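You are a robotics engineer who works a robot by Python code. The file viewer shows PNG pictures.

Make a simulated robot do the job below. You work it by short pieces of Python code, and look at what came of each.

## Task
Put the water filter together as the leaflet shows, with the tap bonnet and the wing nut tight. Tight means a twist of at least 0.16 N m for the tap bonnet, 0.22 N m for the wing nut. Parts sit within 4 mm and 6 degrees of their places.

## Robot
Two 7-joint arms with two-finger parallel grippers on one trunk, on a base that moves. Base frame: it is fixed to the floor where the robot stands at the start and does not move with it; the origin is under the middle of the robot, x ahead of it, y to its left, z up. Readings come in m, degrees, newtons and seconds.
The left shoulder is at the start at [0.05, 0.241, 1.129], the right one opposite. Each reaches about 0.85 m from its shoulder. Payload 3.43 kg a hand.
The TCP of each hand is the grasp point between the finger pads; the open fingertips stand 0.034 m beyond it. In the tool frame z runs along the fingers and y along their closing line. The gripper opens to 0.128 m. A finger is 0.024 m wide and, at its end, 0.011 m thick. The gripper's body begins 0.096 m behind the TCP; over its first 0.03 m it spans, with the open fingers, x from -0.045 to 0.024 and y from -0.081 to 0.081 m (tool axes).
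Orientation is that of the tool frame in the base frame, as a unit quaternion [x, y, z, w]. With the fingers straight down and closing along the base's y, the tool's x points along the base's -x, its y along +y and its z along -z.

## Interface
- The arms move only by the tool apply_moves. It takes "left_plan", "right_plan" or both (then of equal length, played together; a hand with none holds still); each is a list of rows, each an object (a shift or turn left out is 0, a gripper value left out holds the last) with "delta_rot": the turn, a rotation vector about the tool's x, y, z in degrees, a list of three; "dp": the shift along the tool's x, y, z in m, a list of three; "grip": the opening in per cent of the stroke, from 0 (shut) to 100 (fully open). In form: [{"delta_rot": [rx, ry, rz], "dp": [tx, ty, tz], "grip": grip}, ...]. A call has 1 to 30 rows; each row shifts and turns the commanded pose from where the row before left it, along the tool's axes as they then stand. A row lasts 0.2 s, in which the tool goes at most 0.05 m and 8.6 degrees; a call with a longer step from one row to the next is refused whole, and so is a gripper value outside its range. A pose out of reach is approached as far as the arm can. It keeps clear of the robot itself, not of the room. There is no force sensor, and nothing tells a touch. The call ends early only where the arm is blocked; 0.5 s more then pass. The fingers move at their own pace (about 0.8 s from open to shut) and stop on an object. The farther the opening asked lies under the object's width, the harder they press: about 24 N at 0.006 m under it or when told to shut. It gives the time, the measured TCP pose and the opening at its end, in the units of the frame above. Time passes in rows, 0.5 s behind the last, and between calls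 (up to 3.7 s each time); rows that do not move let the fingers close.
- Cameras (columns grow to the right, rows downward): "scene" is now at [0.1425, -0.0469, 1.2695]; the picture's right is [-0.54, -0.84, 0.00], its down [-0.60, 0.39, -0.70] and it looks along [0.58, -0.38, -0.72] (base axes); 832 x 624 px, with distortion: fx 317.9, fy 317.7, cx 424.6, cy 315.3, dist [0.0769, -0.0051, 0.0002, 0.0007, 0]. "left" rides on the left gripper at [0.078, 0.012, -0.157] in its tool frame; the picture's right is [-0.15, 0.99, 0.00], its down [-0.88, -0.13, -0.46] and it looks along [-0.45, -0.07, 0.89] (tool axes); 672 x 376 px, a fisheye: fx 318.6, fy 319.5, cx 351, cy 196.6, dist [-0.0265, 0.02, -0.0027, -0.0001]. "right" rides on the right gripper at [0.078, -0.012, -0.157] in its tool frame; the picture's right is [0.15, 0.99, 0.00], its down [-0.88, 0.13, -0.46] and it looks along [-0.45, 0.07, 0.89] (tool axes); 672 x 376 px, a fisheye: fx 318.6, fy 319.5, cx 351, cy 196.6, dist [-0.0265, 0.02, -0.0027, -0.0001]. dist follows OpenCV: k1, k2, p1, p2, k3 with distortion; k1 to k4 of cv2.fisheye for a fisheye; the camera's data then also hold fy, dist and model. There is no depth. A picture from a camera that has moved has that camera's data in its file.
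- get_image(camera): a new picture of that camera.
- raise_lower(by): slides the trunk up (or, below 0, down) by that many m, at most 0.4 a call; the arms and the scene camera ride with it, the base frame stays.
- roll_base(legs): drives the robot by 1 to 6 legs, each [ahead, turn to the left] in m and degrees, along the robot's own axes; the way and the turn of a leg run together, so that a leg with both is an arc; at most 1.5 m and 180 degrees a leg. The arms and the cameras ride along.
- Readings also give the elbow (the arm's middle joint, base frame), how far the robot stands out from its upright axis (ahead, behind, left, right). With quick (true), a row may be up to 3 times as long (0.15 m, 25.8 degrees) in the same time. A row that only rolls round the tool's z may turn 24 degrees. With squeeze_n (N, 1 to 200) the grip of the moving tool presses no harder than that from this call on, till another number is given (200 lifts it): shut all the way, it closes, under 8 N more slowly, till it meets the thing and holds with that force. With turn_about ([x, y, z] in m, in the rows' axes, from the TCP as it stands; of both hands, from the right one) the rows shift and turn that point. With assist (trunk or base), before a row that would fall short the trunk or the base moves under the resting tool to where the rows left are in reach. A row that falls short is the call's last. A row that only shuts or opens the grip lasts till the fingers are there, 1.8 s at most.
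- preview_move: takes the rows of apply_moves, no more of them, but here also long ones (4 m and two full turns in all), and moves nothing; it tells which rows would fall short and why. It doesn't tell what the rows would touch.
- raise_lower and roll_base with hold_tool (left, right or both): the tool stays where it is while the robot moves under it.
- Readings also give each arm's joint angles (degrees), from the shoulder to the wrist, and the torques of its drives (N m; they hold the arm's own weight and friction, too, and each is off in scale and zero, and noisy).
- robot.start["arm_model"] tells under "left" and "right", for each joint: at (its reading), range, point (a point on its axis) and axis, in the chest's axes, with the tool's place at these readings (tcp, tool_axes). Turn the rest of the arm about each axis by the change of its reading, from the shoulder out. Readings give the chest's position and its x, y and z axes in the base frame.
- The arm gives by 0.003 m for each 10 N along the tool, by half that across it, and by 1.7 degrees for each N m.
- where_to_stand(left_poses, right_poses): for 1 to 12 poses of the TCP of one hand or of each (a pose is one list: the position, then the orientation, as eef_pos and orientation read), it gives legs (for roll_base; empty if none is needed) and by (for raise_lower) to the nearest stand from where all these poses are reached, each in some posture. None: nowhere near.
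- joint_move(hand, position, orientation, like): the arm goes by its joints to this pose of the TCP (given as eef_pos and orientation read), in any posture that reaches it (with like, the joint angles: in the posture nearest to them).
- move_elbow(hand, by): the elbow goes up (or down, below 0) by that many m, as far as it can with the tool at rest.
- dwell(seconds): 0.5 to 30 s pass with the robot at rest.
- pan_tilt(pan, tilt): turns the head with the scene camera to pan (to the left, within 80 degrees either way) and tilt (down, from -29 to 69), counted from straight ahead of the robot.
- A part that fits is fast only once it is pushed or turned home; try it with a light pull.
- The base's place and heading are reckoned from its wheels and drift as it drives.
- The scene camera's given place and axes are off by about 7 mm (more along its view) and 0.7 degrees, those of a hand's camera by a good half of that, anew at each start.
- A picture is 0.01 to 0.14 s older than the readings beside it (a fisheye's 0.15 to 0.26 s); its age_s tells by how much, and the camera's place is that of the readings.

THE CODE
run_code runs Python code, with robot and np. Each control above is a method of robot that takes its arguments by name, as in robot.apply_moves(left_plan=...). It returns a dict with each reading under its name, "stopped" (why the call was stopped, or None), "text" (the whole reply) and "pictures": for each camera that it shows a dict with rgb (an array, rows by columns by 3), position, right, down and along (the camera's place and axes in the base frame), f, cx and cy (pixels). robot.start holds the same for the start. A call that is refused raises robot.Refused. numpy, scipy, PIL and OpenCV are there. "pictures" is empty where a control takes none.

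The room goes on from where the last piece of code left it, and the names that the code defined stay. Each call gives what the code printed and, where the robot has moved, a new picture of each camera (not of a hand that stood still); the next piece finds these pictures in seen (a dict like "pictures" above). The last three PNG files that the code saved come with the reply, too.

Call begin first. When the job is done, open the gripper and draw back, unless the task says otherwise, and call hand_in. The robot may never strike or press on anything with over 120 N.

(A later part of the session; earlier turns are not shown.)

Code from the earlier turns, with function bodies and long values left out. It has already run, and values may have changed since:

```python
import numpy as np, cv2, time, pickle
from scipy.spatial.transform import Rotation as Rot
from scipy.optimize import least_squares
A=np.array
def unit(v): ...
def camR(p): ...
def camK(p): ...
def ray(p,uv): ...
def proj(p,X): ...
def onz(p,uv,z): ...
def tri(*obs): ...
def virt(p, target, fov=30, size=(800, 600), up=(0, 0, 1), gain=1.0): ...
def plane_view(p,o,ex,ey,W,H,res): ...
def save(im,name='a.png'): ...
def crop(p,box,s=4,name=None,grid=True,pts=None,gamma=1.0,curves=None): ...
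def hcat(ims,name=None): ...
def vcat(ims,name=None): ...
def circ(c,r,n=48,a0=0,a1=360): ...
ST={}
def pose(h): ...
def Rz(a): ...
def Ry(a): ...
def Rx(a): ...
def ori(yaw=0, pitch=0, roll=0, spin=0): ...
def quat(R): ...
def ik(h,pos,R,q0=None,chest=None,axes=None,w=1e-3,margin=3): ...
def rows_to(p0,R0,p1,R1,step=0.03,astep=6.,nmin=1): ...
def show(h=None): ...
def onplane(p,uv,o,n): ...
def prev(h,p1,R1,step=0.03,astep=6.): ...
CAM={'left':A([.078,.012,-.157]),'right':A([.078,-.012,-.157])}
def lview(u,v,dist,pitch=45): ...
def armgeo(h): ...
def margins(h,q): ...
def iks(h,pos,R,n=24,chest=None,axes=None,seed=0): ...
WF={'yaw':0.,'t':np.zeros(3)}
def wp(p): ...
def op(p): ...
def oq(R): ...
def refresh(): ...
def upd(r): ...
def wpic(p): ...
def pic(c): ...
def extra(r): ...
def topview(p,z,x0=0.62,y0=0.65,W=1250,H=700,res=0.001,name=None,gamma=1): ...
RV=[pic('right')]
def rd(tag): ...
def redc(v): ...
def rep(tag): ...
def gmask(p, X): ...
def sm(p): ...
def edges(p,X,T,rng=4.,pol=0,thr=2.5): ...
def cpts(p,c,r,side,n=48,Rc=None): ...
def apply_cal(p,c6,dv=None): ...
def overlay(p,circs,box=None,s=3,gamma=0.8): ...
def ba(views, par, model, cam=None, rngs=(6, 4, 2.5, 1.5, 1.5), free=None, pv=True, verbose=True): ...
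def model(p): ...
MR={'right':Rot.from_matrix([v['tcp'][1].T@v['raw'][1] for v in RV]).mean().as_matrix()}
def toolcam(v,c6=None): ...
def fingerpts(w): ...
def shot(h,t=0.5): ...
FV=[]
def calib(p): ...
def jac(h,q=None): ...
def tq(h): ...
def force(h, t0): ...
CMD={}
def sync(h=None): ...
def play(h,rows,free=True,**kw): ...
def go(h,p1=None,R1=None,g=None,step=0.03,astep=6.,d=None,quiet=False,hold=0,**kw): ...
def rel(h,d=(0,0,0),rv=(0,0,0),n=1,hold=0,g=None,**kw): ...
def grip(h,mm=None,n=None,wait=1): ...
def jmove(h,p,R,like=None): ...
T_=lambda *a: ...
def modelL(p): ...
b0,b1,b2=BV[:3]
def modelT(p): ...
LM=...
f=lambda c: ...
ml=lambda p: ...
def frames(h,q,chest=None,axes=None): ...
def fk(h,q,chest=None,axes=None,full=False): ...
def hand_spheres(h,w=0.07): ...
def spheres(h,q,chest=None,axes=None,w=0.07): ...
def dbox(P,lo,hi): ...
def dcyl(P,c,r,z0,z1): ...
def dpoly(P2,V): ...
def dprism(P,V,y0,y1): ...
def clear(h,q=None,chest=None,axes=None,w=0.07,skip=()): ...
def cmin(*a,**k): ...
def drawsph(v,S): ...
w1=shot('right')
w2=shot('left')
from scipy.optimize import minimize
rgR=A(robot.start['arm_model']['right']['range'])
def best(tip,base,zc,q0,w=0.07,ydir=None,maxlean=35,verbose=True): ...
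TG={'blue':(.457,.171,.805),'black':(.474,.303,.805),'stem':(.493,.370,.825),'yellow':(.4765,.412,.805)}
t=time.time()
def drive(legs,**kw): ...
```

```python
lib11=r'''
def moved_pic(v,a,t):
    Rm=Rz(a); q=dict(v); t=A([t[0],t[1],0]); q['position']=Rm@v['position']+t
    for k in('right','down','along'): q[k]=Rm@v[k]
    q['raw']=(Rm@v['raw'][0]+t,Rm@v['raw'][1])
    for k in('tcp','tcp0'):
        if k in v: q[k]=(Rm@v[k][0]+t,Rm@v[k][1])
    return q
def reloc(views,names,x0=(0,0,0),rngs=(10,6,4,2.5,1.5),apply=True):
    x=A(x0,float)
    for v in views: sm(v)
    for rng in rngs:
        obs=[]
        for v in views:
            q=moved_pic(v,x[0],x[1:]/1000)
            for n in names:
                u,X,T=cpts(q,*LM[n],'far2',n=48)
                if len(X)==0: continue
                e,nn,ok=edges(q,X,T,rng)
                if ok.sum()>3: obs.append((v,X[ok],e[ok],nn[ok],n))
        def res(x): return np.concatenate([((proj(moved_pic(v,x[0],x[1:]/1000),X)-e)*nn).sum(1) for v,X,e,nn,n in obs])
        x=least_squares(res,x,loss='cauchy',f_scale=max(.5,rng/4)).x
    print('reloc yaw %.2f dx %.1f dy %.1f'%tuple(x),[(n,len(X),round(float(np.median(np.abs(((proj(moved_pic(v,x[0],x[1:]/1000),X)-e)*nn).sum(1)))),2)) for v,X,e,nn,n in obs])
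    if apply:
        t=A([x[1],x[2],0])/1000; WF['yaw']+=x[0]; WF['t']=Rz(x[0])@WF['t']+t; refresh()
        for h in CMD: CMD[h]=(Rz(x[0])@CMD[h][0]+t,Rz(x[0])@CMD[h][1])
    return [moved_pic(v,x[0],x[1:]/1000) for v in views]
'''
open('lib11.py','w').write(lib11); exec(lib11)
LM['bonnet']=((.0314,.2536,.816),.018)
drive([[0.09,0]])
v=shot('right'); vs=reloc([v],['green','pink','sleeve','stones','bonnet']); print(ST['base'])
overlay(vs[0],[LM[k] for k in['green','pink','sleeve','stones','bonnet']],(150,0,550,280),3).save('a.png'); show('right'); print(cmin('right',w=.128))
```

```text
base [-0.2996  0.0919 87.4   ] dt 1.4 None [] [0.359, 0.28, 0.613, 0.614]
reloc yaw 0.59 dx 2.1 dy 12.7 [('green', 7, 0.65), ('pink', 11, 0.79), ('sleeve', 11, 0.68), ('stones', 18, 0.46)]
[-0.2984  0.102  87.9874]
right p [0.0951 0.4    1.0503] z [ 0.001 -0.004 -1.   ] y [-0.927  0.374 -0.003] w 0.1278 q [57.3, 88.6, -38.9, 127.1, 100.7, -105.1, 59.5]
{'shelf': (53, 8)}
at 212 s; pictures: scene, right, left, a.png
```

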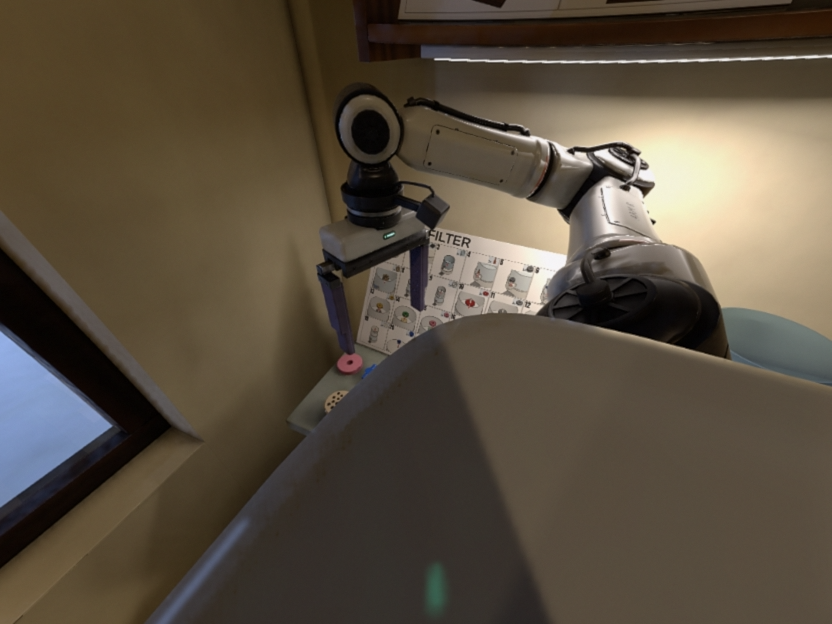

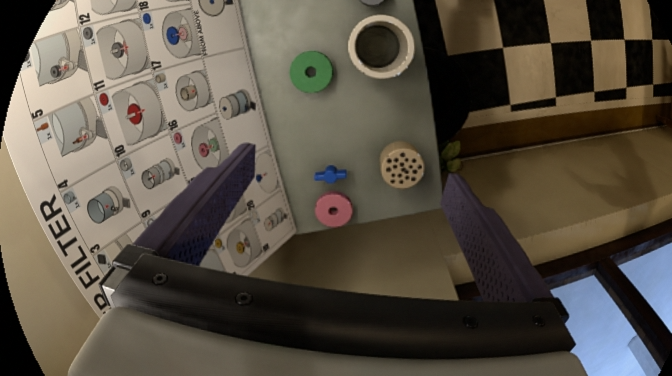

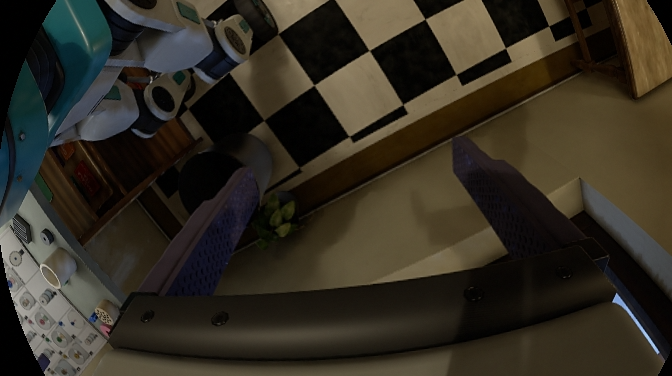

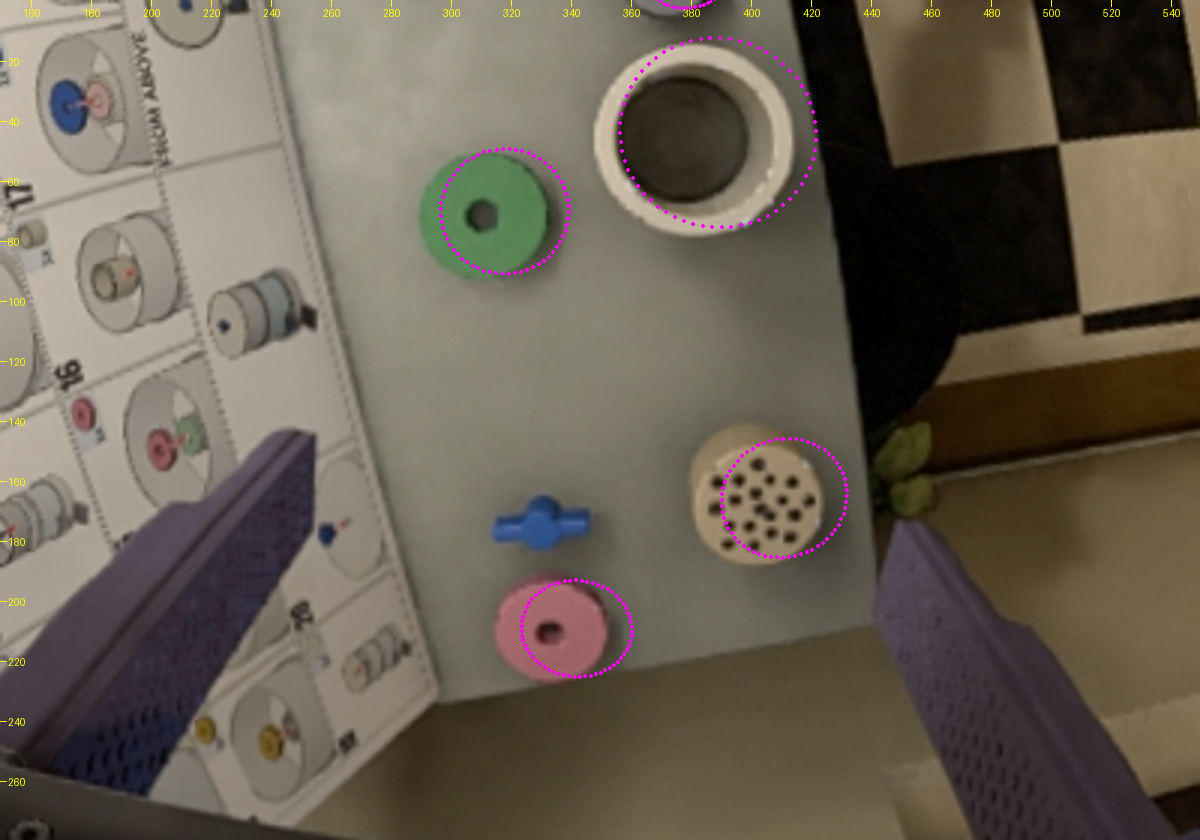

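```python
def seed(v,prs):
    f=lambda x:np.concatenate([proj(moved_pic(v,x[0],x[1:]/1000),A(LM[n][0]))-A(uv) for n,uv in prs.items()])
    s_=least_squares(f,np.zeros(3)); print('seed',s_.x,s_.fun.round(1)); return s_.x
v=vs[0]
x0=seed(v,dict(green=(310.5,71.5),pink=(333,210),sleeve=(381,46),stones=(403,167)))
vs=reloc([v],['green','pink','sleeve','stones'],x0,rngs=(2.5,1.5)); print(ST['base'])
overlay(vs[0],[LM[k] for k in['green','pink','sleeve','stones','bonnet']],(250,0,450,250),3).save('a.png'); show('right'); print(cmin('right',w=.128))
```

```text
seed [ 0.8659 -4.104  -0.7053] [-0.1 -0.4  0.4  0.3 -0.  -0.6 -0.3  0.9]
reloc yaw 1.03 dx -3.2 dy -1.8 [('green', 22, 0.39), ('pink', 24, 0.1), ('sleeve', 28, 0.21), ('stones', 24, 0.15)]
[-0.3034  0.0948 89.0201]
right p [0.0846 0.3999 1.0503] z [ 0.001 -0.004 -1.   ] y [-0.934  0.358 -0.003] w 0.1278 q [57.3, 88.6, -38.9, 127.1, 100.7, -105.1, 59.5]
{'shelf': (56, 8)}
at 212 s; pictures: a.png
```

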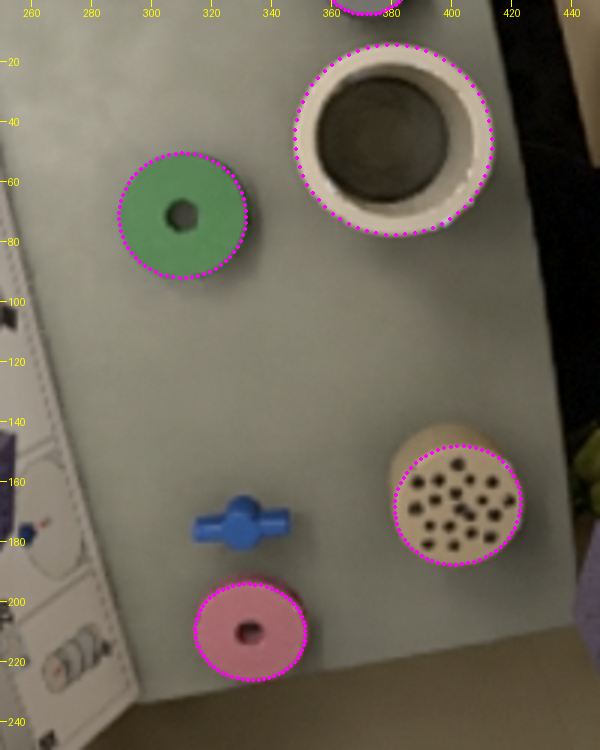

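```python
lib12=r'''
def jacf(h,q,chest=None,axes=None):
    p,R,P,ax=frames(h,q,chest,axes); return p,R,np.vstack([np.cross(ax,p-P).T,ax.T])
def track(h,q,p1,R1,chest=None,axes=None):
    rg=A(robot.start['arm_model'][h]['range']); q=A(q,float).copy()
    for i in range(12):
        p,R,J=jacf(h,q,chest,axes); e=np.r_[p1-p,Rot.from_matrix(R1@R.T).as_rotvec()]
        if np.linalg.norm(e)<2e-4: break
        W=np.diag(np.clip(np.minimum(q-rg[:,0],rg[:,1]-q)/15,0.02,1))
        dq=W@J.T@np.linalg.solve(J@W@J.T+1e-5*np.eye(6),e); dq*=min(1,0.2/np.abs(dq).max())
        q=np.clip(q+np.degrees(dq),rg[:,0],rg[:,1])
    return q,np.linalg.norm(e[:3])+0.2*np.linalg.norm(e[3:])
def interp(p0,R0,p1,R1,step=0.04,astep=12):
    rv=Rot.from_matrix(R0.T@R1).as_rotvec(); n=max(1,int(np.ceil(np.linalg.norm(p1-p0)/step)),int(np.ceil(np.degrees(np.linalg.norm(rv))/astep)))
    return [(p0+(p1-p0)*t,R0@Rot.from_rotvec(rv*t).as_matrix()) for t in np.arange(1,n+1)/n]
def worst(h,q=None,w=None,skip=(),**k):
    c=clear(h,q,w=ST[h+'_width'] if w is None else w,skip=skip,**k); n=min(c,key=lambda n:c[n].min()); return round(c[n].min()*1000),n,int(c[n].argmin())
def sim(h,wps,q=None,w=None,skip=(),every=False,**k):
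    q=A(ST[h+'_joint angles'] if q is None else q); p,R=fk(h,q,k.get('chest'),k.get('axes'))
    for p1,R1 in wps:
        p1=A(p1,float); ws=[]; em=0
        for a,b in interp(p,R,p1,R1,0.02,6):
            q,e=track(h,q,a,b,k.get('chest'),k.get('axes')); ws.append(worst(h,q,w,skip,**k)); em=max(em,e)
        print('sim',p1.round(3),'min',min(ws),'end',ws[-1],'err %.0f'%(em*1000),q.round(0),'el',frames(h,q,k.get('chest'),k.get('axes'))[2][3].round(2)); p,R=p1,R1
    return q
def sgo(h,p1=None,R1=None,thr=10,step=0.04,astep=12,skip=(),speed=0.02,d=None):
    p0,R0=CMD[h]; p1=p0 if p1 is None else A(p1,float); R1=R0 if R1 is None else R1; ws=[]
    if d is not None: p1=p1+A(d,float)
    for a,b in interp(p0,R0,p1,R1,step,astep):
        now=worst(h,skip=skip); off=fk(h,ST[h+'_joint angles'])[0]-pose(h)[0]
        q,e=track(h,ST[h+'_joint angles'],a+off,b); wv=worst(h,q,skip=skip)
        if e>0.003 or (wv[0]<thr and wv[0]<now[0]): raise RuntimeError('not safe: %s err %.3f at %s q %s'%(wv,e,a,q.round(0)))
        go(h,a,b,step=speed,astep=5,quiet=True); ws.append(worst(h,skip=skip))
    print(h,'at',pose(h)[0],'min',min(ws),'end',ws[-1],'q',np.round(ST[h+'_joint angles']).astype(int),'el',ST[h+'_elbow'].round(2))
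def trunk(by,**kw):
    r=upd(robot.raise_lower(by=by,**kw)); sync(); print('chest',ST['chest position'],r['stopped'],extra(r)); return r
def elbow(h,by):
    r=upd(robot.move_elbow(hand=h,by=by)); print('elbow',ST[h+'_elbow'],r['stopped'],extra(r),np.round(ST[h+'_joint angles']).astype(int),worst(h)); sync(h); return r
'''
open('lib12.py','w').write(lib12); exec(lib12)
wps=[((0.16,0.30,0.97),ori(60,0)),((0.20,0.12,0.97),ori(50,0)),((0.25,0.0,0.97),ori(50,5)),((0.38,-0.02,0.98),ori(60,20)),((0.43,0.03,0.98),ori(75,35))]
sim('right',wps,w=0.06)
ch=ST['chest position']-[0,0,.06]
sim('right',wps,w=0.06,chest=ch)
```

```text
sim [0.16 0.3  0.97] min (26, 'shelf', 8) end (39, 'shelf', 5) err 0 [ 53. 123. -66. 135.  98. -71.  44.] el [0.21 0.02 1.3 ]
sim [0.2  0.12 0.97] min (31, 'leaf', 37) end (31, 'leaf', 37) err 108 [ 116.  147.  -88.  138.   82. -115.   15.] el [ 0.12 -0.09  1.1 ]
sim [0.25 0.   0.97] min (7, 'leaf', 37) end (7, 'leaf', 37) err 324 [ 125.  147.  -69.  131.   79. -115.  -14.] el [ 0.12 -0.07  1.07]
sim [ 0.38 -0.02  0.98] min (-8, 'shelf', 9) end (40, 'shelf', 7) err 305 [ 133.  147.  -62.   90.   59. -115.  -52.] el [ 0.12 -0.05  1.04]
sim [0.43 0.03 0.98] min (30, 'wall', 18) end (30, 'wall', 18) err 50 [ 137.  143.  -60.   72.   64. -114.  -70.] el [ 0.14 -0.03  1.04]
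sim [0.16 0.3  0.97] min (64, 'shelf', 8) end (68, 'leaf', 37) err 0 [ 60. 124. -57. 133. 107. -84.  42.] el [0.2  0.   1.23]
sim [0.2  0.12 0.97] min (31, 'leaf', 37) end (31, 'leaf', 37) err 70 [ 107.  147.  -75.  136.   96. -115.   20.] el [ 0.12 -0.1   1.08]
sim [0.25 0.   0.97] min (-9, 'leaf', 37) end (-9, 'leaf', 37) err 262 [ 115.  147.  -63.  126.   90. -115.  -10.] el [ 0.12 -0.09  1.05]
sim [ 0.38 -0.02  0.98] min (-1, 'leaf', 37) end (54, 'shelf', 7) err 244 [ 121.  147.  -59.   89.   71. -115.  -45.] el [ 0.12 -0.08  1.02]
sim [0.43 0.03 0.98] min (30, 'wall', 18) end (30, 'wall', 18) err 27 [ 125.  142.  -58.   72.   76. -113.  -63.] el [ 0.14 -0.06  1.02]
at 212 s; pictures: none, as the robot has not moved
```

```python
def swivel(h,q,dz,**k):
    q=A(q,float); p,R,P,_=frames(h,q,k.get('chest'),k.get('axes')); z1=P[3][2]+dz
    for i in range(400):
        _,_,J=jacf(h,q,k.get('chest'),k.get('axes')); n=np.linalg.svd(J)[2][-1]
        z=frames(h,q,k.get('chest'),k.get('axes'))[2][3][2]
        if abs(z-z1)<0.002: break
        za=frames(h,q+n,k.get('chest'),k.get('axes'))[2][3][2]
        q,e=track(h,q+n*np.sign((za-z)*(z1-z)),p,R,k.get('chest'),k.get('axes'))
    return q
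q=sim('right',[((0.13,0.42,0.96),ori(45,0))],w=.06)
for dz in(0.08,0.13,0.17):
    q1=swivel('right',q,dz); print('swivel',q1.round(0),frames('right',q1)[2][3],worst('right',q1))
    wps=[((0.17,0.30,0.94),ori(20,-12)),((0.185,0.12,0.935),ori(0,-20)),((0.24,0.0,0.94),ori(0,-15)),((0.33,-0.04,0.97),ori(20,5)),((0.40,-0.02,0.98),ori(50,20)),((0.43,0.03,0.98),ori(75,35))]
    sim('right',wps,q=q1,w=0.06)
```

```text
sim [0.13 0.42 0.96] min (48, 'shelf', 8) end (49, 'shelf', 8) err 0 [ 47.  93. -50. 120.  90. -87.  72.] el [0.25 0.14 1.21]
swivel [ -1. 108. -12. 120.  99. -70.  71.] [0.2363 0.1562 1.2936] (14, 'shelf', 5)
sim [0.17 0.3  0.94] min (13, 'shelf', 5) end (29, 'shelf', 16) err 0 [ 23. 125. -58. 122. 120. -55.  63.] el [0.2  0.08 1.36]
sim [0.185 0.12  0.935] min (34, 'shelf', 16) end (37, 'stand', 37) err 0 [ 40. 145. -98. 122. 133. -53.  38.] el [ 0.13 -0.02  1.39]
sim [0.24 0.   0.94] min (34, 'leaf', 28) end (36, 'shelf', 12) err 0 [  33.  147. -115.  108.  149.  -49.    4.] el [ 0.12 -0.01  1.41]
sim [ 0.33 -0.04  0.97] min (21, 'shelf', 12) end (21, 'shelf', 12) err 29 [  30.  147. -120.  102.  164.  -36.  -35.] el [0.12 0.   1.42]
sim [ 0.4  -0.02  0.98] min (5, 'clear', 37) end (13, 'clear', 37) err 48 [  47.  147. -118.   89.  164.  -42.  -69.] el [ 0.12 -0.05  1.37]
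sim [0.43 0.03 0.98] min (15, 'clear', 37) end (30, 'wall', 18) err 44 [  66.  147. -114.   72.  164.  -59.  -93.] el [ 0.12 -0.09  1.3 ]
swivel [ -7. 118. -13. 120. 107. -60.  68.] [0.2153 0.1719 1.3429] (25, 'shelf', 6)
sim [0.17 0.3  0.94] min (24, 'shelf', 6) end (34, 'shelf', 16) err 0 [ 18. 127. -55. 122. 124. -52.  61.] el [0.2  0.09 1.37]
sim [0.185 0.12  0.935] min (37, 'stand', 37) end (37, 'stand', 37) err 0 [ 37. 144. -98. 122. 136. -51.  35.] el [ 0.13 -0.01  1.39]
sim [0.24 0.   0.94] min (34, 'leaf', 28) end (36, 'shelf', 12) err 0 [  33.  147. -115.  108.  149.  -49.    4.] el [ 0.12 -0.01  1.41]
sim [ 0.33 -0.04  0.97] min (21, 'shelf', 12) end (21, 'shelf', 12) err 29 [  30.  147. -120.  102.  164.  -36.  -35.] el [0.12 0.   1.42]
sim [ 0.4  -0.02  0.98] min (5, 'clear', 37) end (13, 'clear', 37) err 48 [  47.  147. -118.   89.  164.  -42.  -69.] el [ 0.12 -0.05  1.37]
sim [0.43 0.03 0.98] min (15, 'clear', 37) end (30, 'wall', 18) err 44 [  66.  147. -114.   72.  164.  -59.  -93.] el [ 0.12 -0.09  1.3 ]
swivel [-11. 128. -15. 120. 115. -50.  64.] [0.1888 0.1911 1.382 ] (48, 'shelf', 6)
sim [0.17 0.3  0.94] min (41, 'shelf', 15) end (41, 'shelf', 15) err 0 [ 12. 129. -53. 122. 128. -48.  57.] el [0.19 0.11 1.39]
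sim [0.185 0.12  0.935] min (37, 'stand', 37) end (37, 'stand', 37) err 0 [ 33. 144. -98. 122. 140. -49.  32.] el [0.14 0.01 1.4 ]
sim [0.24 0.   0.94] min (34, 'leaf', 28) end (36, 'shelf', 12) err 0 [  33.  147. -115.  108.  149.  -49.    4.] el [ 0.12 -0.01  1.41]
sim [ 0.33 -0.04  0.97] min (21, 'shelf', 12) end (21, 'shelf', 12) err 29 [  30.  147. -120.  102.  164.  -36.  -35.] el [0.12 0.   1.42]
sim [ 0.4  -0.02  0.98] min (5, 'clear', 37) end (13, 'clear', 37) err 48 [  47.  147. -118.   89.  164.  -42.  -69.] el [ 0.12 -0.05  1.37]
sim [0.43 0.03 0.98] min (15, 'clear', 37) end (30, 'wall', 18) err 44 [  66.  147. -114.   72.  164.  -59.  -93.] el [ 0.12 -0.09  1.3 ]
at 212 s; pictures: none, as the robot has not moved
```

```python
def byw(wr,R): return (A(wr,float)+R[:,2]*0.236,R)
wps=[byw((0.15,0.36,1.24),ori(85,35)),byw((0.23,0.25,1.21),ori(85,75)),byw((0.33,0.10,1.20),ori(85,80)),byw((0.38,0.0,1.19),ori(80,75)),byw((0.39,-0.01,1.17),ori(80,50))]
sim('right',wps,w=0.03)
upd(robot.pan_tilt(pan=-45,tilt=10)); s6=pic('scene'); tp,tR=fk('right',ST['right_joint angles']); tp,tR=pose('right')
def boxcurves(v,tp,tR,lo,hi):
    C=A([[x,y,z] for x in(lo[0],hi[0]) for y in(lo[1],hi[1]) for z in(lo[2],hi[2])]); out=[]
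    for i in range(8):
        for j in range(i):
            if (C[i]!=C[j]).sum()==1: out.append(proj(v,tp+np.linspace(C[i],C[j],5)@tR.T))
    return out
Rc=MR['right']; cp=tp+tR@CAM['right']
cv=boxcurves(s6,cp,tR@Rc,(-.021,-.021,-.023),(.021,.021,0))+boxcurves(s6,tp,tR,(-.045,-.081,-.126),(.024,.081,-.096))
c=proj(s6,tp+tR@[0,0,-.12]); crop(s6,(c[0]-120,c[1]-120,c[0]+120,c[1]+140),4,'a.png',curves=cv,gamma=.7)
```

```text
sim [0.162 0.495 1.047] min (27, 'shelf', 8) end (27, 'shelf', 8) err 0 [ 56. 109. -55. 127.  82. -55.  32.] el [0.24 0.07 1.26]
sim [0.25  0.477 1.149] min (31, 'shelf', 8) end (50, 'shelf', 15) err 0 [ 56. 133. -75. 126.  86.   8.  16.] el [ 0.18 -0.02  1.32]
sim [0.35  0.332 1.159] min (10, 'leaf', 31) end (10, 'leaf', 31) err 0 [ 43. 145. -95. 108.  55.  52.  47.] el [ 0.13 -0.03  1.38]
sim [0.42  0.224 1.129] min (3, 'shelf', 13) end (3, 'shelf', 13) err 0 [  45.  143. -109.   89.   48.   64.   54.] el [ 0.14 -0.03  1.37]
sim [0.421 0.168 1.018] min (-3, 'shelf', 13) end (-3, 'shelf', 14) err 0 [  36.  136. -115.   85.   39.   58.   56.] el [0.17 0.01 1.37]
at 213 s; pictures: scene, a.png
```

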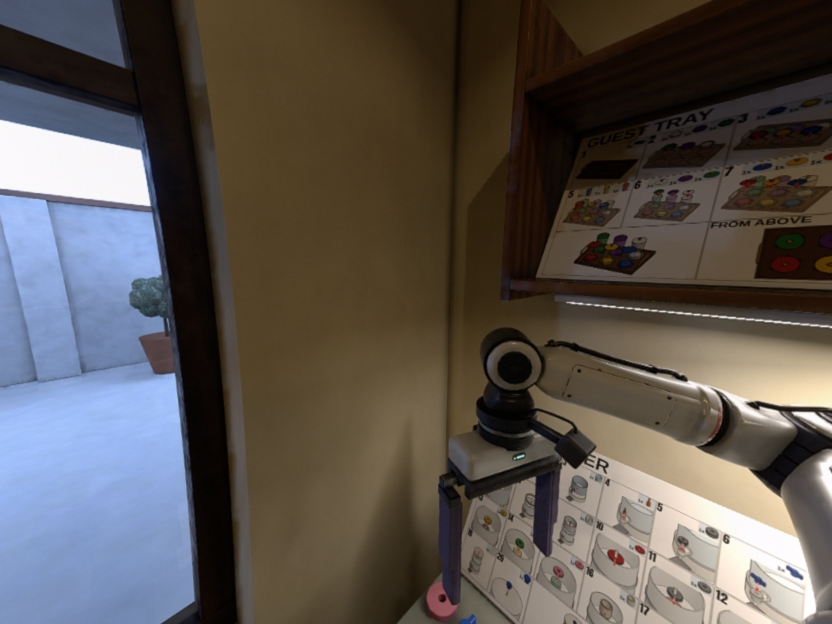

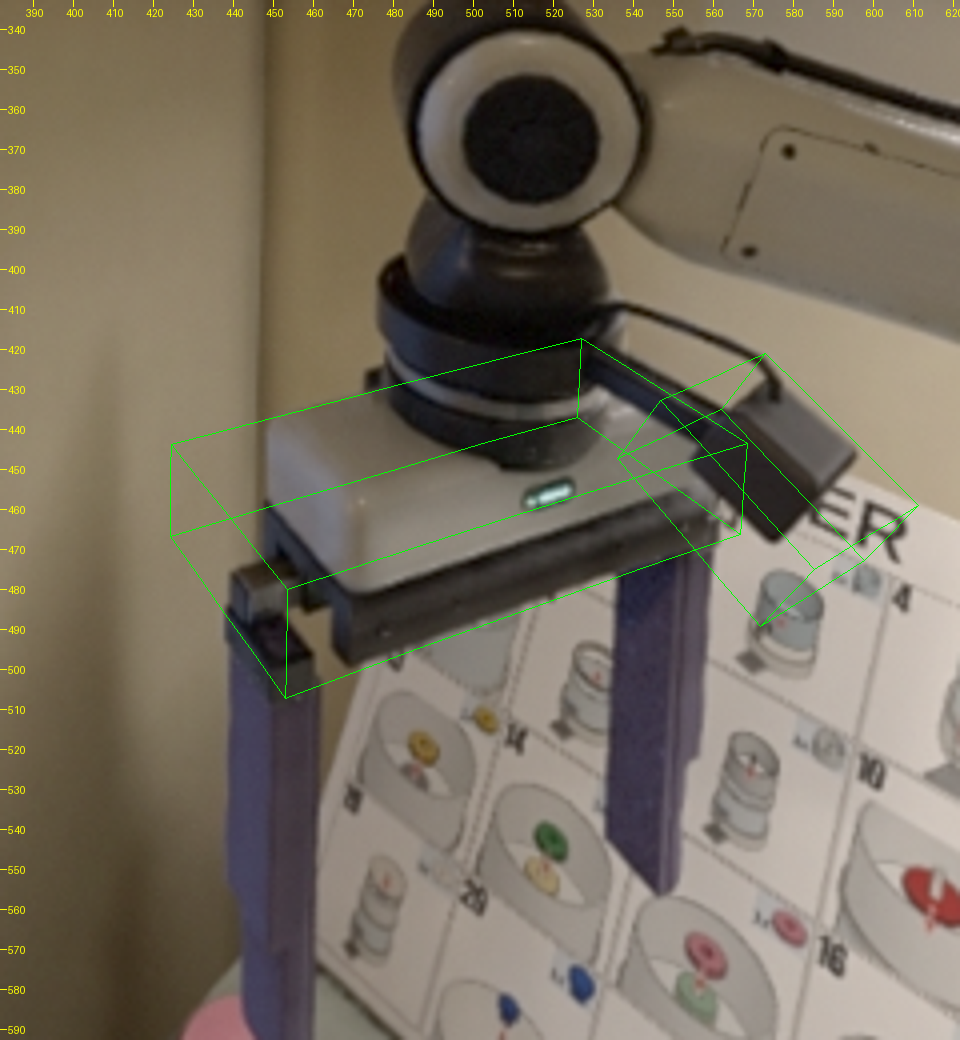

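```python
trunk(-0.06)
ims=[]
for yaw in(150,205):
    sgo('right',(0.085,0.42,0.99),ori(yaw,0),astep=30); 
    if yaw==150: grip('right',60)
    s6=pic('scene'); tp,tR=pose('right'); cp=tp+tR@CAM['right']
    cv=boxcurves(s6,cp,tR@Rc,(-.013,-.013,-.02),(.013,.013,0.002))+boxcurves(s6,tp,tR,(-.024,-.066,-.135),(.024,.066,-.096))+boxcurves(s6,tp,tR,(-.045,-.02,-.14),(-.024,.02,-.11))
    c=proj(s6,tp+tR@[0,0,-.12]); ims.append(crop(s6,(c[0]-100,c[1]-110,c[0]+100,c[1]+130),4,curves=cv,gamma=.7))
hcat(ims,'a.png')
sgo('right',(0.085,0.42,0.99),ori(85,0),astep=30)
```

```text
chest [-0.3033  0.0938  1.143 ] None []
right at [0.0862 0.4194 0.9881] min (62, 'leaf', 6) end (62, 'leaf', 6) q [  56   83  -37  123   98 -108  -22] el [0.25 0.19 1.13]
right width 0.06
right at [0.0824 0.4211 0.9904] min (61, 'leaf', 6) end (61, 'leaf', 6) q [  55   82  -35  123   97 -109  -76] el [0.25 0.19 1.13]
right at [0.0844 0.4195 0.9898] min (61, 'leaf', 6) end (61, 'leaf', 6) q [  54   83  -35  123   97 -108   44] el [0.25 0.18 1.13]
at 231 s; pictures: scene, right, left, a.png
```

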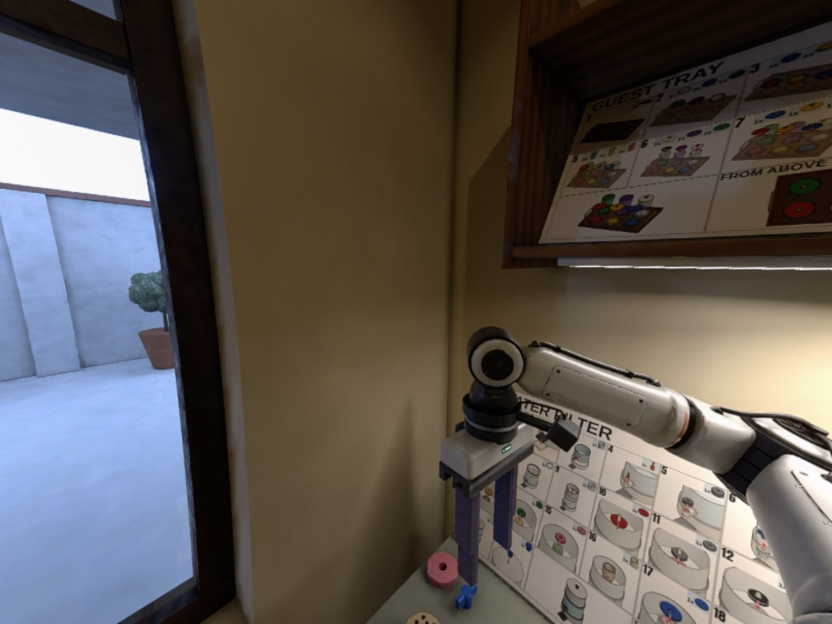

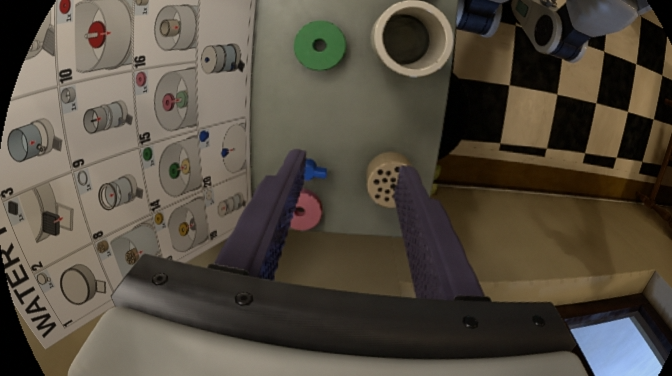

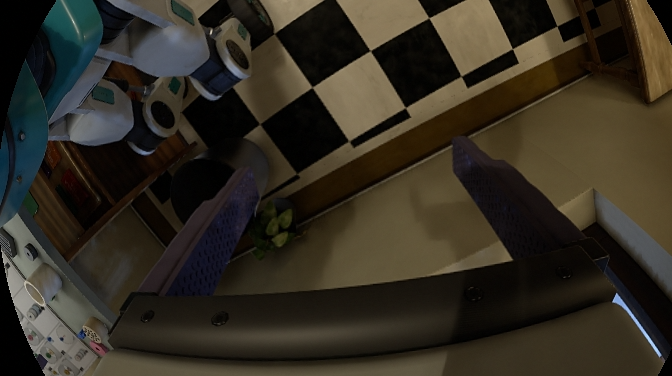

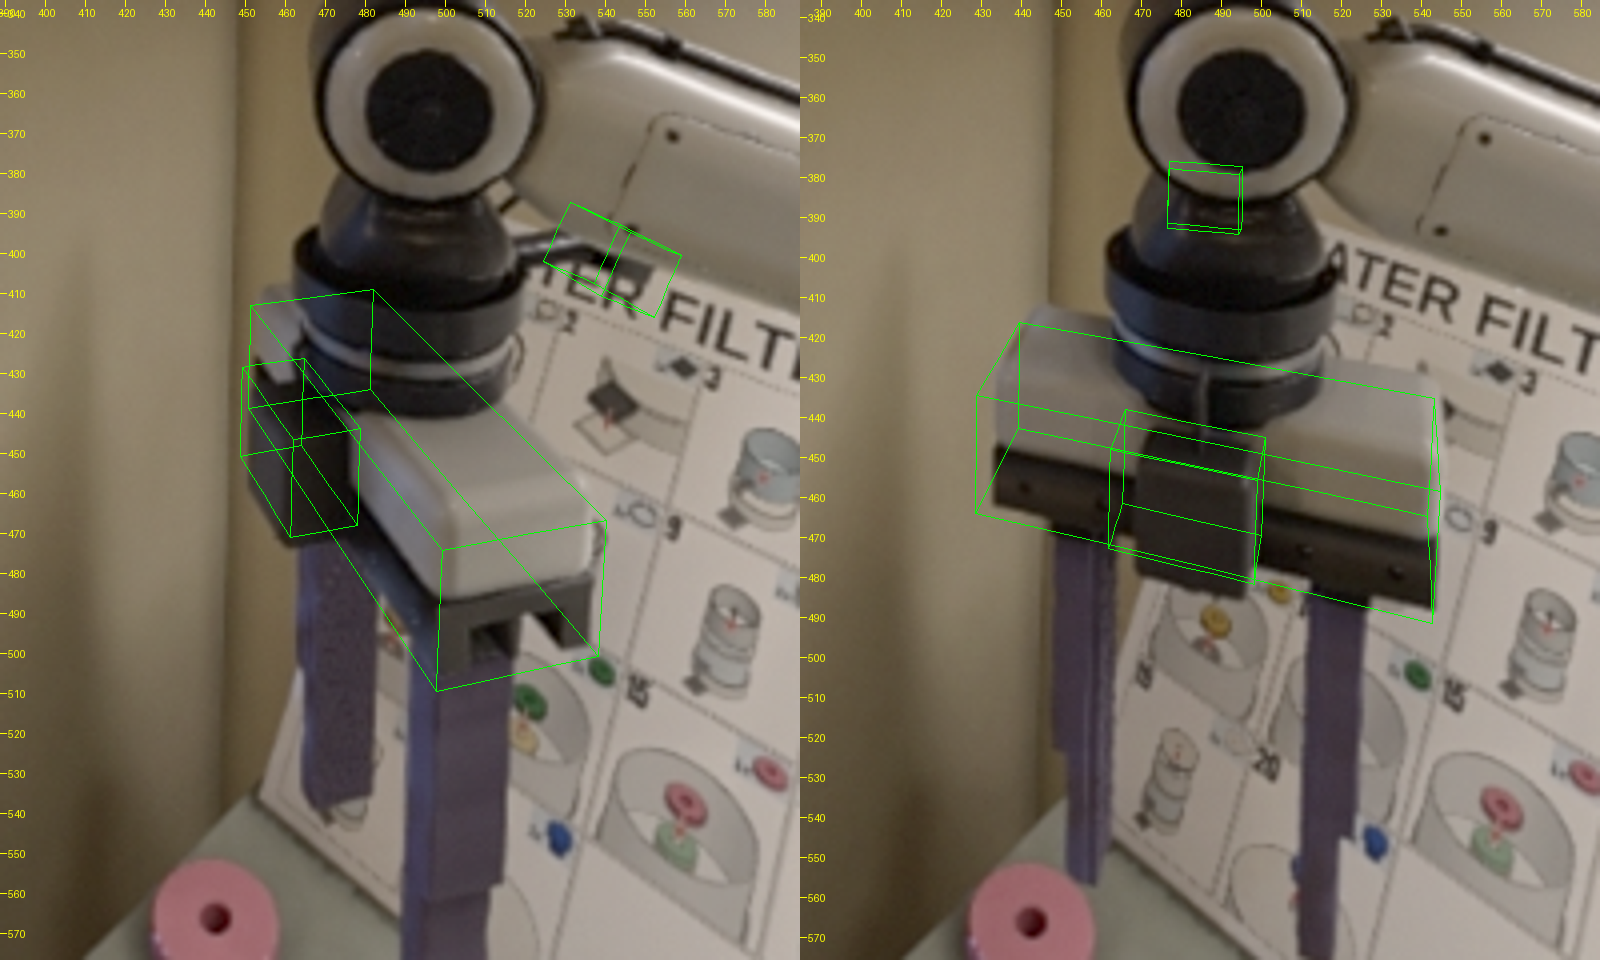

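```python
lib13=r'''
def hand_spheres(h,w=0.07):
    S=[]
    for y in np.linspace(-.056,.056,6):
        for x in(-.012,.012): S+=[(x,y,-.105,.014),(x,y,-.126,.014)]
    for y in(-.009,.009): S+=[(-.033,y,-.114,.015),(-.033,y,-.131,.015)]
    S+=[(0,0,-.15,.034),(0,0,-.18,.036)]
    c=CAM[h]; S+=[(c[0]+.005,c[1],c[2]-.009,.02),(.05,c[1]*.6,-.172,.014)]
    for sg in(-1,1):
        for z in(-.08,-.055,-.03,-.005): S.append((0,sg*(w/2+.008),z,.015))
        S.append((0,sg*(w/2+.005),.022,.013))
    return A(S)
def spheres(h,q,chest=None,axes=None,w=0.07):
    p,R,P,ax=frames(h,q,chest,axes); S=[]
    for t in np.linspace(0,1,6): S.append(np.r_[P[1]+(P[3]-P[1])*t,.052])
    for s in(-1,1): S.append(np.r_[P[3]+ax[3]*.02*s,.048]); S.append(np.r_[P[5]+ax[5]*.014*s,.038])
    fa=unit(P[5]-P[4])
    for t in np.linspace(.05,.25,7): S.append(np.r_[P[5]-fa*t,.037+.035*t])
    H=hand_spheres(h,w)
    return np.vstack([A(S),np.c_[H[:,:3]@R.T+p,H[:,3]]])
'''
open('lib13.py','w').write(lib13); exec(lib13)
base=(ST['chest position'][0],ST['chest position'][1],ST['base'][2]); zc=ST['chest position'][2]
QB={}
for k in('blue','black','stem','yellow'):
    for y0,p0 in((10,0),(50,20),(80,45)):
        q0,e=ik('right',A(TG[k])-ori(y0,p0)[:,2]*.034,ori(y0,p0),[20,105,-60,60,116,-44,3])
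        print(k,end=' '); QB[k,y0]=best(TG[k],base,zc,q0,w={'blue':.085,'stem':.02}.get(k,.066),maxlean=55 if y0>70 else 35)
```

```text
blue True clr 19 yaw 61 pitch 6 q [ 43. 119. -97.  75. 136. -49. -35.] elbow [0.22 0.04 1.24] {'wall': (19, 17), 'shelf': (58, 8), 'leaf': (33, 10), 'prop': (26, 57), 'clear': (19, 49)}
blue True clr 19 yaw 61 pitch 6 q [ 23. 119. -93.  75. 156. -43. -47.] elbow [0.22 0.08 1.26] {'wall': (19, 17), 'shelf': (38, 16), 'leaf': (35, 10), 'prop': (26, 57), 'clear': (19, 49)}
blue True clr 19 yaw 61 pitch 6 q [ 34. 119. -95.  75. 145. -46. -40.] elbow [0.22 0.06 1.25] {'wall': (19, 17), 'shelf': (47, 16), 'leaf': (34, 10), 'prop': (26, 57), 'clear': (19, 49)}
black True clr 18 yaw 25 pitch 1 q [ 19. 101. -57.  56. 122. -65.  16.] elbow [0.25 0.13 1.19] {'wall': (18, 41), 'leaf': (29, 12), 'prop': (18, 47)}
black True clr 20 yaw 49 pitch 13 q [ 30. 110. -76.  73. 128. -44.  -7.] elbow [0.24 0.09 1.22] {'wall': (20, 17), 'shelf': (58, 8), 'leaf': (22, 11), 'prop': (20, 40)}
black True clr 20 yaw 49 pitch 13 q [ 17. 112. -71.  73. 138. -40. -12.] elbow [0.23 0.11 1.24] {'wall': (20, 17), 'shelf': (51, 8), 'leaf': (23, 10), 'prop': (20, 40)}
stem True clr 15 yaw 24 pitch 8 q [ 54.  92. -68.  52.  96. -72.  26.] elbow [0.25 0.15 1.14] {'wall': (15, 17), 'leaf': (15, 13), 'prop': (15, 47)}
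stem True clr 18 yaw 51 pitch 25 q [ -2. 115. -60.  75. 158. -25. -24.] elbow [0.23 0.15 1.26] {'wall': (18, 17), 'shelf': (43, 16), 'leaf': (18, 10), 'prop': (18, 10)}
stem True clr 12 yaw 72 pitch 55 q [ 127.  131. -119.   74.  109.  -41.  -54.] elbow [ 0.18 -0.01  1.02] {'wall': (12, 17), 'leaf': (12, 11), 'prop': (12, 40), 'clear': (28, 47)}
yellow True clr 13 yaw 26 pitch 3 q [ 107.   77. -141.   38.  120.  -70.   18.] elbow [0.24 0.22 1.15] {'wall': (20, 17), 'leaf': (13, 13), 'prop': (13, 47)}
yellow True clr 19 yaw 50 pitch 14 q [-27. 109. -27.  60. 142. -44.  -8.] elbow [0.24 0.19 1.22] {'wall': (19, 17), 'leaf': (19, 11), 'prop': (19, 47)}
yellow True clr -0 yaw 80 pitch 55 q [ 129.  123. -130.   65.  126.  -42.  -69.] elbow [0.2  0.02 1.04] {'wall': (11, 17), 'leaf': (0, 13), 'prop': (10, 40), 'clear': (39, 11)}
at 231 s; pictures: none, as the robot has not moved
```

```python
def yp(R):
    yaw=np.degrees(np.arctan2(-R[0,1],R[1,1])); pit=np.degrees(np.arctan2((Rz(-yaw)@R[:,2])[0],-R[2,2])); return round(yaw),round(pit),round(np.degrees(np.arcsin(R[2,1])))
def optpath(Q,w=0.066,m=0.04,iters=12):
    Q=A(Q,float); N=len(Q); ch=A(ST['chest position']); ax=A(ST['chest axes']).T
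    def pen(q):
        c=clear('right',q,ch,ax,w); d=np.min([c[k] for k in('wall','shelf','leaf','prop','clear')],0)
        R=frames('right',q,ch,ax)[1]
        return np.r_[np.maximum(m-d,0)**1.5*1500,np.maximum(14-np.minimum(q-rgR[:,0],rgR[:,1]-q),0)*0.5,R[2,1]*3]
    for it in range(iters):
        Hm=np.zeros((N*7,N*7)); g=np.zeros(N*7); cost=0
        for i in range(N):
            r=pen(Q[i]); J=np.stack([(pen(Q[i]+0.2*e)-r)/0.2 for e in np.eye(7)],1); Hm[i*7:i*7+7,i*7:i*7+7]+=J.T@J; g[i*7:i*7+7]+=J.T@r; cost+=r@r
        D=np.kron(np.diff(np.eye(N),1,0),np.eye(7))*0.25; D2=np.kron(np.diff(np.eye(N),2,0),np.eye(7))*0.5
        L=D.T@D+D2.T@D2; Hm+=L+0.03*np.eye(N*7); g+=L@Q.ravel()
        dx=-np.linalg.solve(Hm[7:-7,7:-7],g[7:-7]); dx*=min(1,6/np.abs(dx).max()); Q[1:-1]+=dx.reshape(-1,7)
    return Q
def showpath(Q,w=.066,k=2):
    for q in Q[::k]:
        p,R,P,_=frames('right',q); print(p.round(3),yp(R),'wr',P[5].round(2),'el',P[3].round(2),q.round(0),worst('right',q,w=w))
wps=[byw((0.15,0.36,1.22),ori(70,40)),byw((0.22,0.28,1.21),ori(60,85)),byw((0.37,0.2,1.21),ori(65,70)),byw((0.41,0.25,1.17),ori(55,30)),(A((.47,.36,.93)),ori(50,18))]
q=A(ST['right_joint angles']); p,R=fk('right',q); Q=[q]
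for p1,R1 in wps:
    for a,b in interp(p,R,p1,R1,0.04,12): q,e=track('right',q,a,b); Q.append(q)
    p,R=p1,R1
showpath(Q)
qg=swivel('right',ik('right',A((.47,.36,.93)),ori(50,18),[10,110,-60,70,135,-45,-5])[0],0); Q[-1]=qg
t=time.time(); Q2=optpath(Q,iters=25); print(time.time()-t); showpath(Q2,k=1)
```

```text
[0.084 0.418 0.989] (85, 0, 0) wr [0.08 0.42 1.22] el [0.25 0.18 1.13] [  54.   83.  -35.  123.   97. -108.   44.] (64, 'leaf', 6)
[0.143 0.46  1.014] (77, 20, -1) wr [0.12 0.38 1.24] el [0.25 0.12 1.18] [ 51.  99. -35. 125.  90. -85.  41.] (85, 'shelf', 8)
[0.202 0.503 1.039] (70, 40, 0) wr [0.15 0.36 1.22] el [0.23 0.07 1.21] [ 53. 110. -45. 126.  77. -61.  47.] (63, 'leaf', 53)
[0.247 0.496 1.089] (67, 55, -1) wr [0.17 0.32 1.22] el [0.21 0.02 1.23] [ 58. 120. -52. 128.  67. -47.  52.] (50, 'leaf', 53)
[0.292 0.49  1.139] (63, 70, -1) wr [0.19 0.29 1.22] el [ 0.2  -0.01  1.22] [ 67. 124. -60. 128.  50. -38.  61.] (58, 'leaf', 53)
[0.338 0.484 1.189] (60, 85, 0) wr [0.22 0.28 1.21] el [ 0.2  -0.02  1.18] [ 80. 124. -71. 124.  29. -32.  72.] (73, 'shelf', 42)
[0.388 0.45  1.165] (62, 79, 0) wr [0.28 0.25 1.21] el [ 0.18 -0.04  1.23] [ 66. 132. -69. 115.  44. -14.  63.] (42, 'leaf', 47)
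[0.438 0.418 1.141] (64, 73, 0) wr [0.34 0.21 1.21] el [ 0.16 -0.    1.31] [ 41. 138. -71. 102.  55.  11.  63.] (27, 'shelf', 13)
[0.467 0.39  1.097] (63, 62, 1) wr [0.37 0.2  1.21] el [0.15 0.06 1.35] [ 22. 139. -74.  94.  53.  24.  75.] (3, 'shelf', 13)
[0.472 0.368 1.031] (59, 46, 1) wr [0.39 0.22 1.2 ] el [0.16 0.13 1.37] [  2. 139. -73.  90.  50.  29.  90.] (-3, 'shelf', 13)
[0.478 0.347 0.966] (55, 30, 0) wr [0.41 0.25 1.17] el [0.17 0.21 1.34] [-19. 137. -71.  83.  45.  36. 105.] (4, 'shelf', 14)
[0.47 0.36 0.93] (50, 18, 0) wr [0.42 0.3  1.15] el [0.17 0.28 1.31] [-38. 137. -65.  74.  42.  45. 123.] (20, 'prop', 47)
8.421481132507324
[0.084 0.418 0.989] (85, 0, 0) wr [0.08 0.42 1.22] el [0.25 0.18 1.13] [  54.   83.  -35.  123.   97. -108.   44.] (64, 'leaf', 6)
[0.106 0.446 0.993] (78, 9, 0) wr [0.1  0.41 1.23] el [0.25 0.16 1.14] [  55.   88.  -37.  123.   92. -100.   45.] (67, 'leaf', 6)
[0.133 0.471 1.003] (73, 18, 0) wr [0.11 0.4  1.23] el [0.25 0.14 1.16] [ 56.  93. -40. 123.  87. -91.  47.] (73, 'leaf', 6)
[0.163 0.493 1.019] (69, 27, 1) wr [0.13 0.39 1.23] el [0.25 0.12 1.17] [ 57.  97. -42. 123.  82. -82.  48.] (82, 'leaf', 6)
[0.192 0.509 1.039] (67, 36, 2) wr [0.14 0.38 1.23] el [0.24 0.1  1.18] [ 58. 102. -44. 123.  78. -73.  50.] (72, 'leaf', 53)
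[0.22  0.519 1.062] (65, 44, 2) wr [0.16 0.37 1.23] el [0.24 0.08 1.19] [ 59. 106. -46. 122.  73. -65.  51.] (59, 'leaf', 53)
[0.246 0.525 1.084] (64, 51, 3) wr [0.17 0.36 1.23] el [0.23 0.06 1.2 ] [ 59. 110. -48. 122.  70. -57.  52.] (48, 'leaf', 53)
[0.269 0.526 1.105] (64, 57, 3) wr [0.19 0.35 1.23] el [0.23 0.05 1.21] [ 60. 113. -50. 121.  66. -50.  53.] (38, 'leaf', 53)
[0.29  0.524 1.121] (64, 62, 2) wr [0.2  0.33 1.23] el [0.22 0.04 1.22] [ 60. 116. -52. 120.  64. -43.  53.] (37, 'leaf', 53)
[0.31  0.519 1.133] (64, 65, 2) wr [0.22 0.32 1.23] el [0.22 0.02 1.22] [ 59. 119. -54. 118.  62. -37.  53.] (45, 'leaf', 53)
[0.326 0.514 1.142] (65, 68, 1) wr [0.23 0.32 1.23] el [0.21 0.02 1.23] [ 59. 121. -56. 117.  61. -32.  52.] (57, 'leaf', 53)
[0.341 0.51  1.149] (65, 70, 1) wr [0.25 0.31 1.23] el [0.21 0.01 1.23] [ 58. 123. -57. 115.  61. -27.  51.] (53, 'shelf', 9)
[0.353 0.507 1.154] (65, 71, 0) wr [0.26 0.3  1.23] el [0.2  0.01 1.24] [ 57. 124. -57. 113.  62. -24.  49.] (48, 'shelf', 9)
[0.365 0.507 1.158] (65, 72, 0) wr [0.27 0.3  1.23] el [0.2  0.01 1.24] [ 57. 124. -57. 111.  64. -21.  47.] (44, 'shelf', 9)
[0.375 0.509 1.16 ] (65, 72, 0) wr [0.28 0.3  1.23] el [0.21 0.01 1.24] [ 55. 123. -57. 108.  68. -20.  43.] (42, 'shelf', 9)
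[0.385 0.513 1.16 ] (65, 72, 1) wr [0.29 0.31 1.23] el [0.21 0.02 1.24] [ 54. 122. -56. 105.  72. -20.  39.] (40, 'shelf', 9)
[0.395 0.519 1.157] (65, 70, 2) wr [0.3  0.32 1.24] el [0.21 0.03 1.24] [ 53. 120. -54. 102.  78. -21.  34.] (39, 'shelf', 9)
[0.406 0.524 1.15 ] (64, 68, 4) wr [0.32 0.32 1.24] el [0.22 0.04 1.24] [ 51. 118. -52.  98.  86. -23.  28.] (38, 'shelf', 9)
[0.416 0.527 1.137] (63, 64, 6) wr [0.33 0.33 1.24] el [0.22 0.05 1.23] [ 48. 116. -50.  93.  94. -27.  22.] (39, 'shelf', 9)
[0.427 0.523 1.115] (62, 58, 9) wr [0.35 0.34 1.24] el [0.23 0.06 1.24] [ 44. 115. -48.  88. 104. -31.  15.] (38, 'shelf', 14)
[0.44  0.506 1.078] (59, 50, 10) wr [0.37 0.34 1.23] el [0.23 0.07 1.24] [ 38. 114. -47.  83. 114. -36.   8.] (35, 'shelf', 15)
[0.457 0.461 1.019] (55, 37, 8) wr [0.4  0.33 1.21] el [0.22 0.09 1.26] [ 28. 116. -49.  78. 124. -41.   1.] (26, 'leaf', 47)
[0.47 0.36 0.93] (50, 18, 0) wr [0.42 0.3  1.15] el [0.22 0.12 1.27] [ 13. 118. -56.  74. 134. -46.  -5.] (20, 'prop', 47)
at 231 s; pictures: none, as the robot has not moved
```

```python
def seg(v,a,b): return proj(v,np.linspace(a,b,12))
def leafcurves(v):
    return [seg(v,(.196,.143,.801),(.346,.14,1.062)),seg(v,(.346,.14,1.062),(.355,.56,1.062)),seg(v,(.205,.563,.801),(.355,.56,1.062)),seg(v,(.378,.215,.803),(.353,.215,1.06)),seg(v,(.538,-.52,.801),(.538,.57,.801))]
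def vv(v,t,fov,size=(750,620)):
    q=virt(v,t,fov,size); return crop(q,(0,0)+size,1,curves=leafcurves(q),gamma=.8,grid=False)
vcat([hcat([vv(b1,(.37,.2,.93),50),vv(RV[8],(.3,.2,.93),35)]),hcat([vv(w1,(.3,.25,.93),35),vv(FV[0],(.35,.25,.92),40)])],'a.png')
```

```text
at 231 s; pictures: a.png
```

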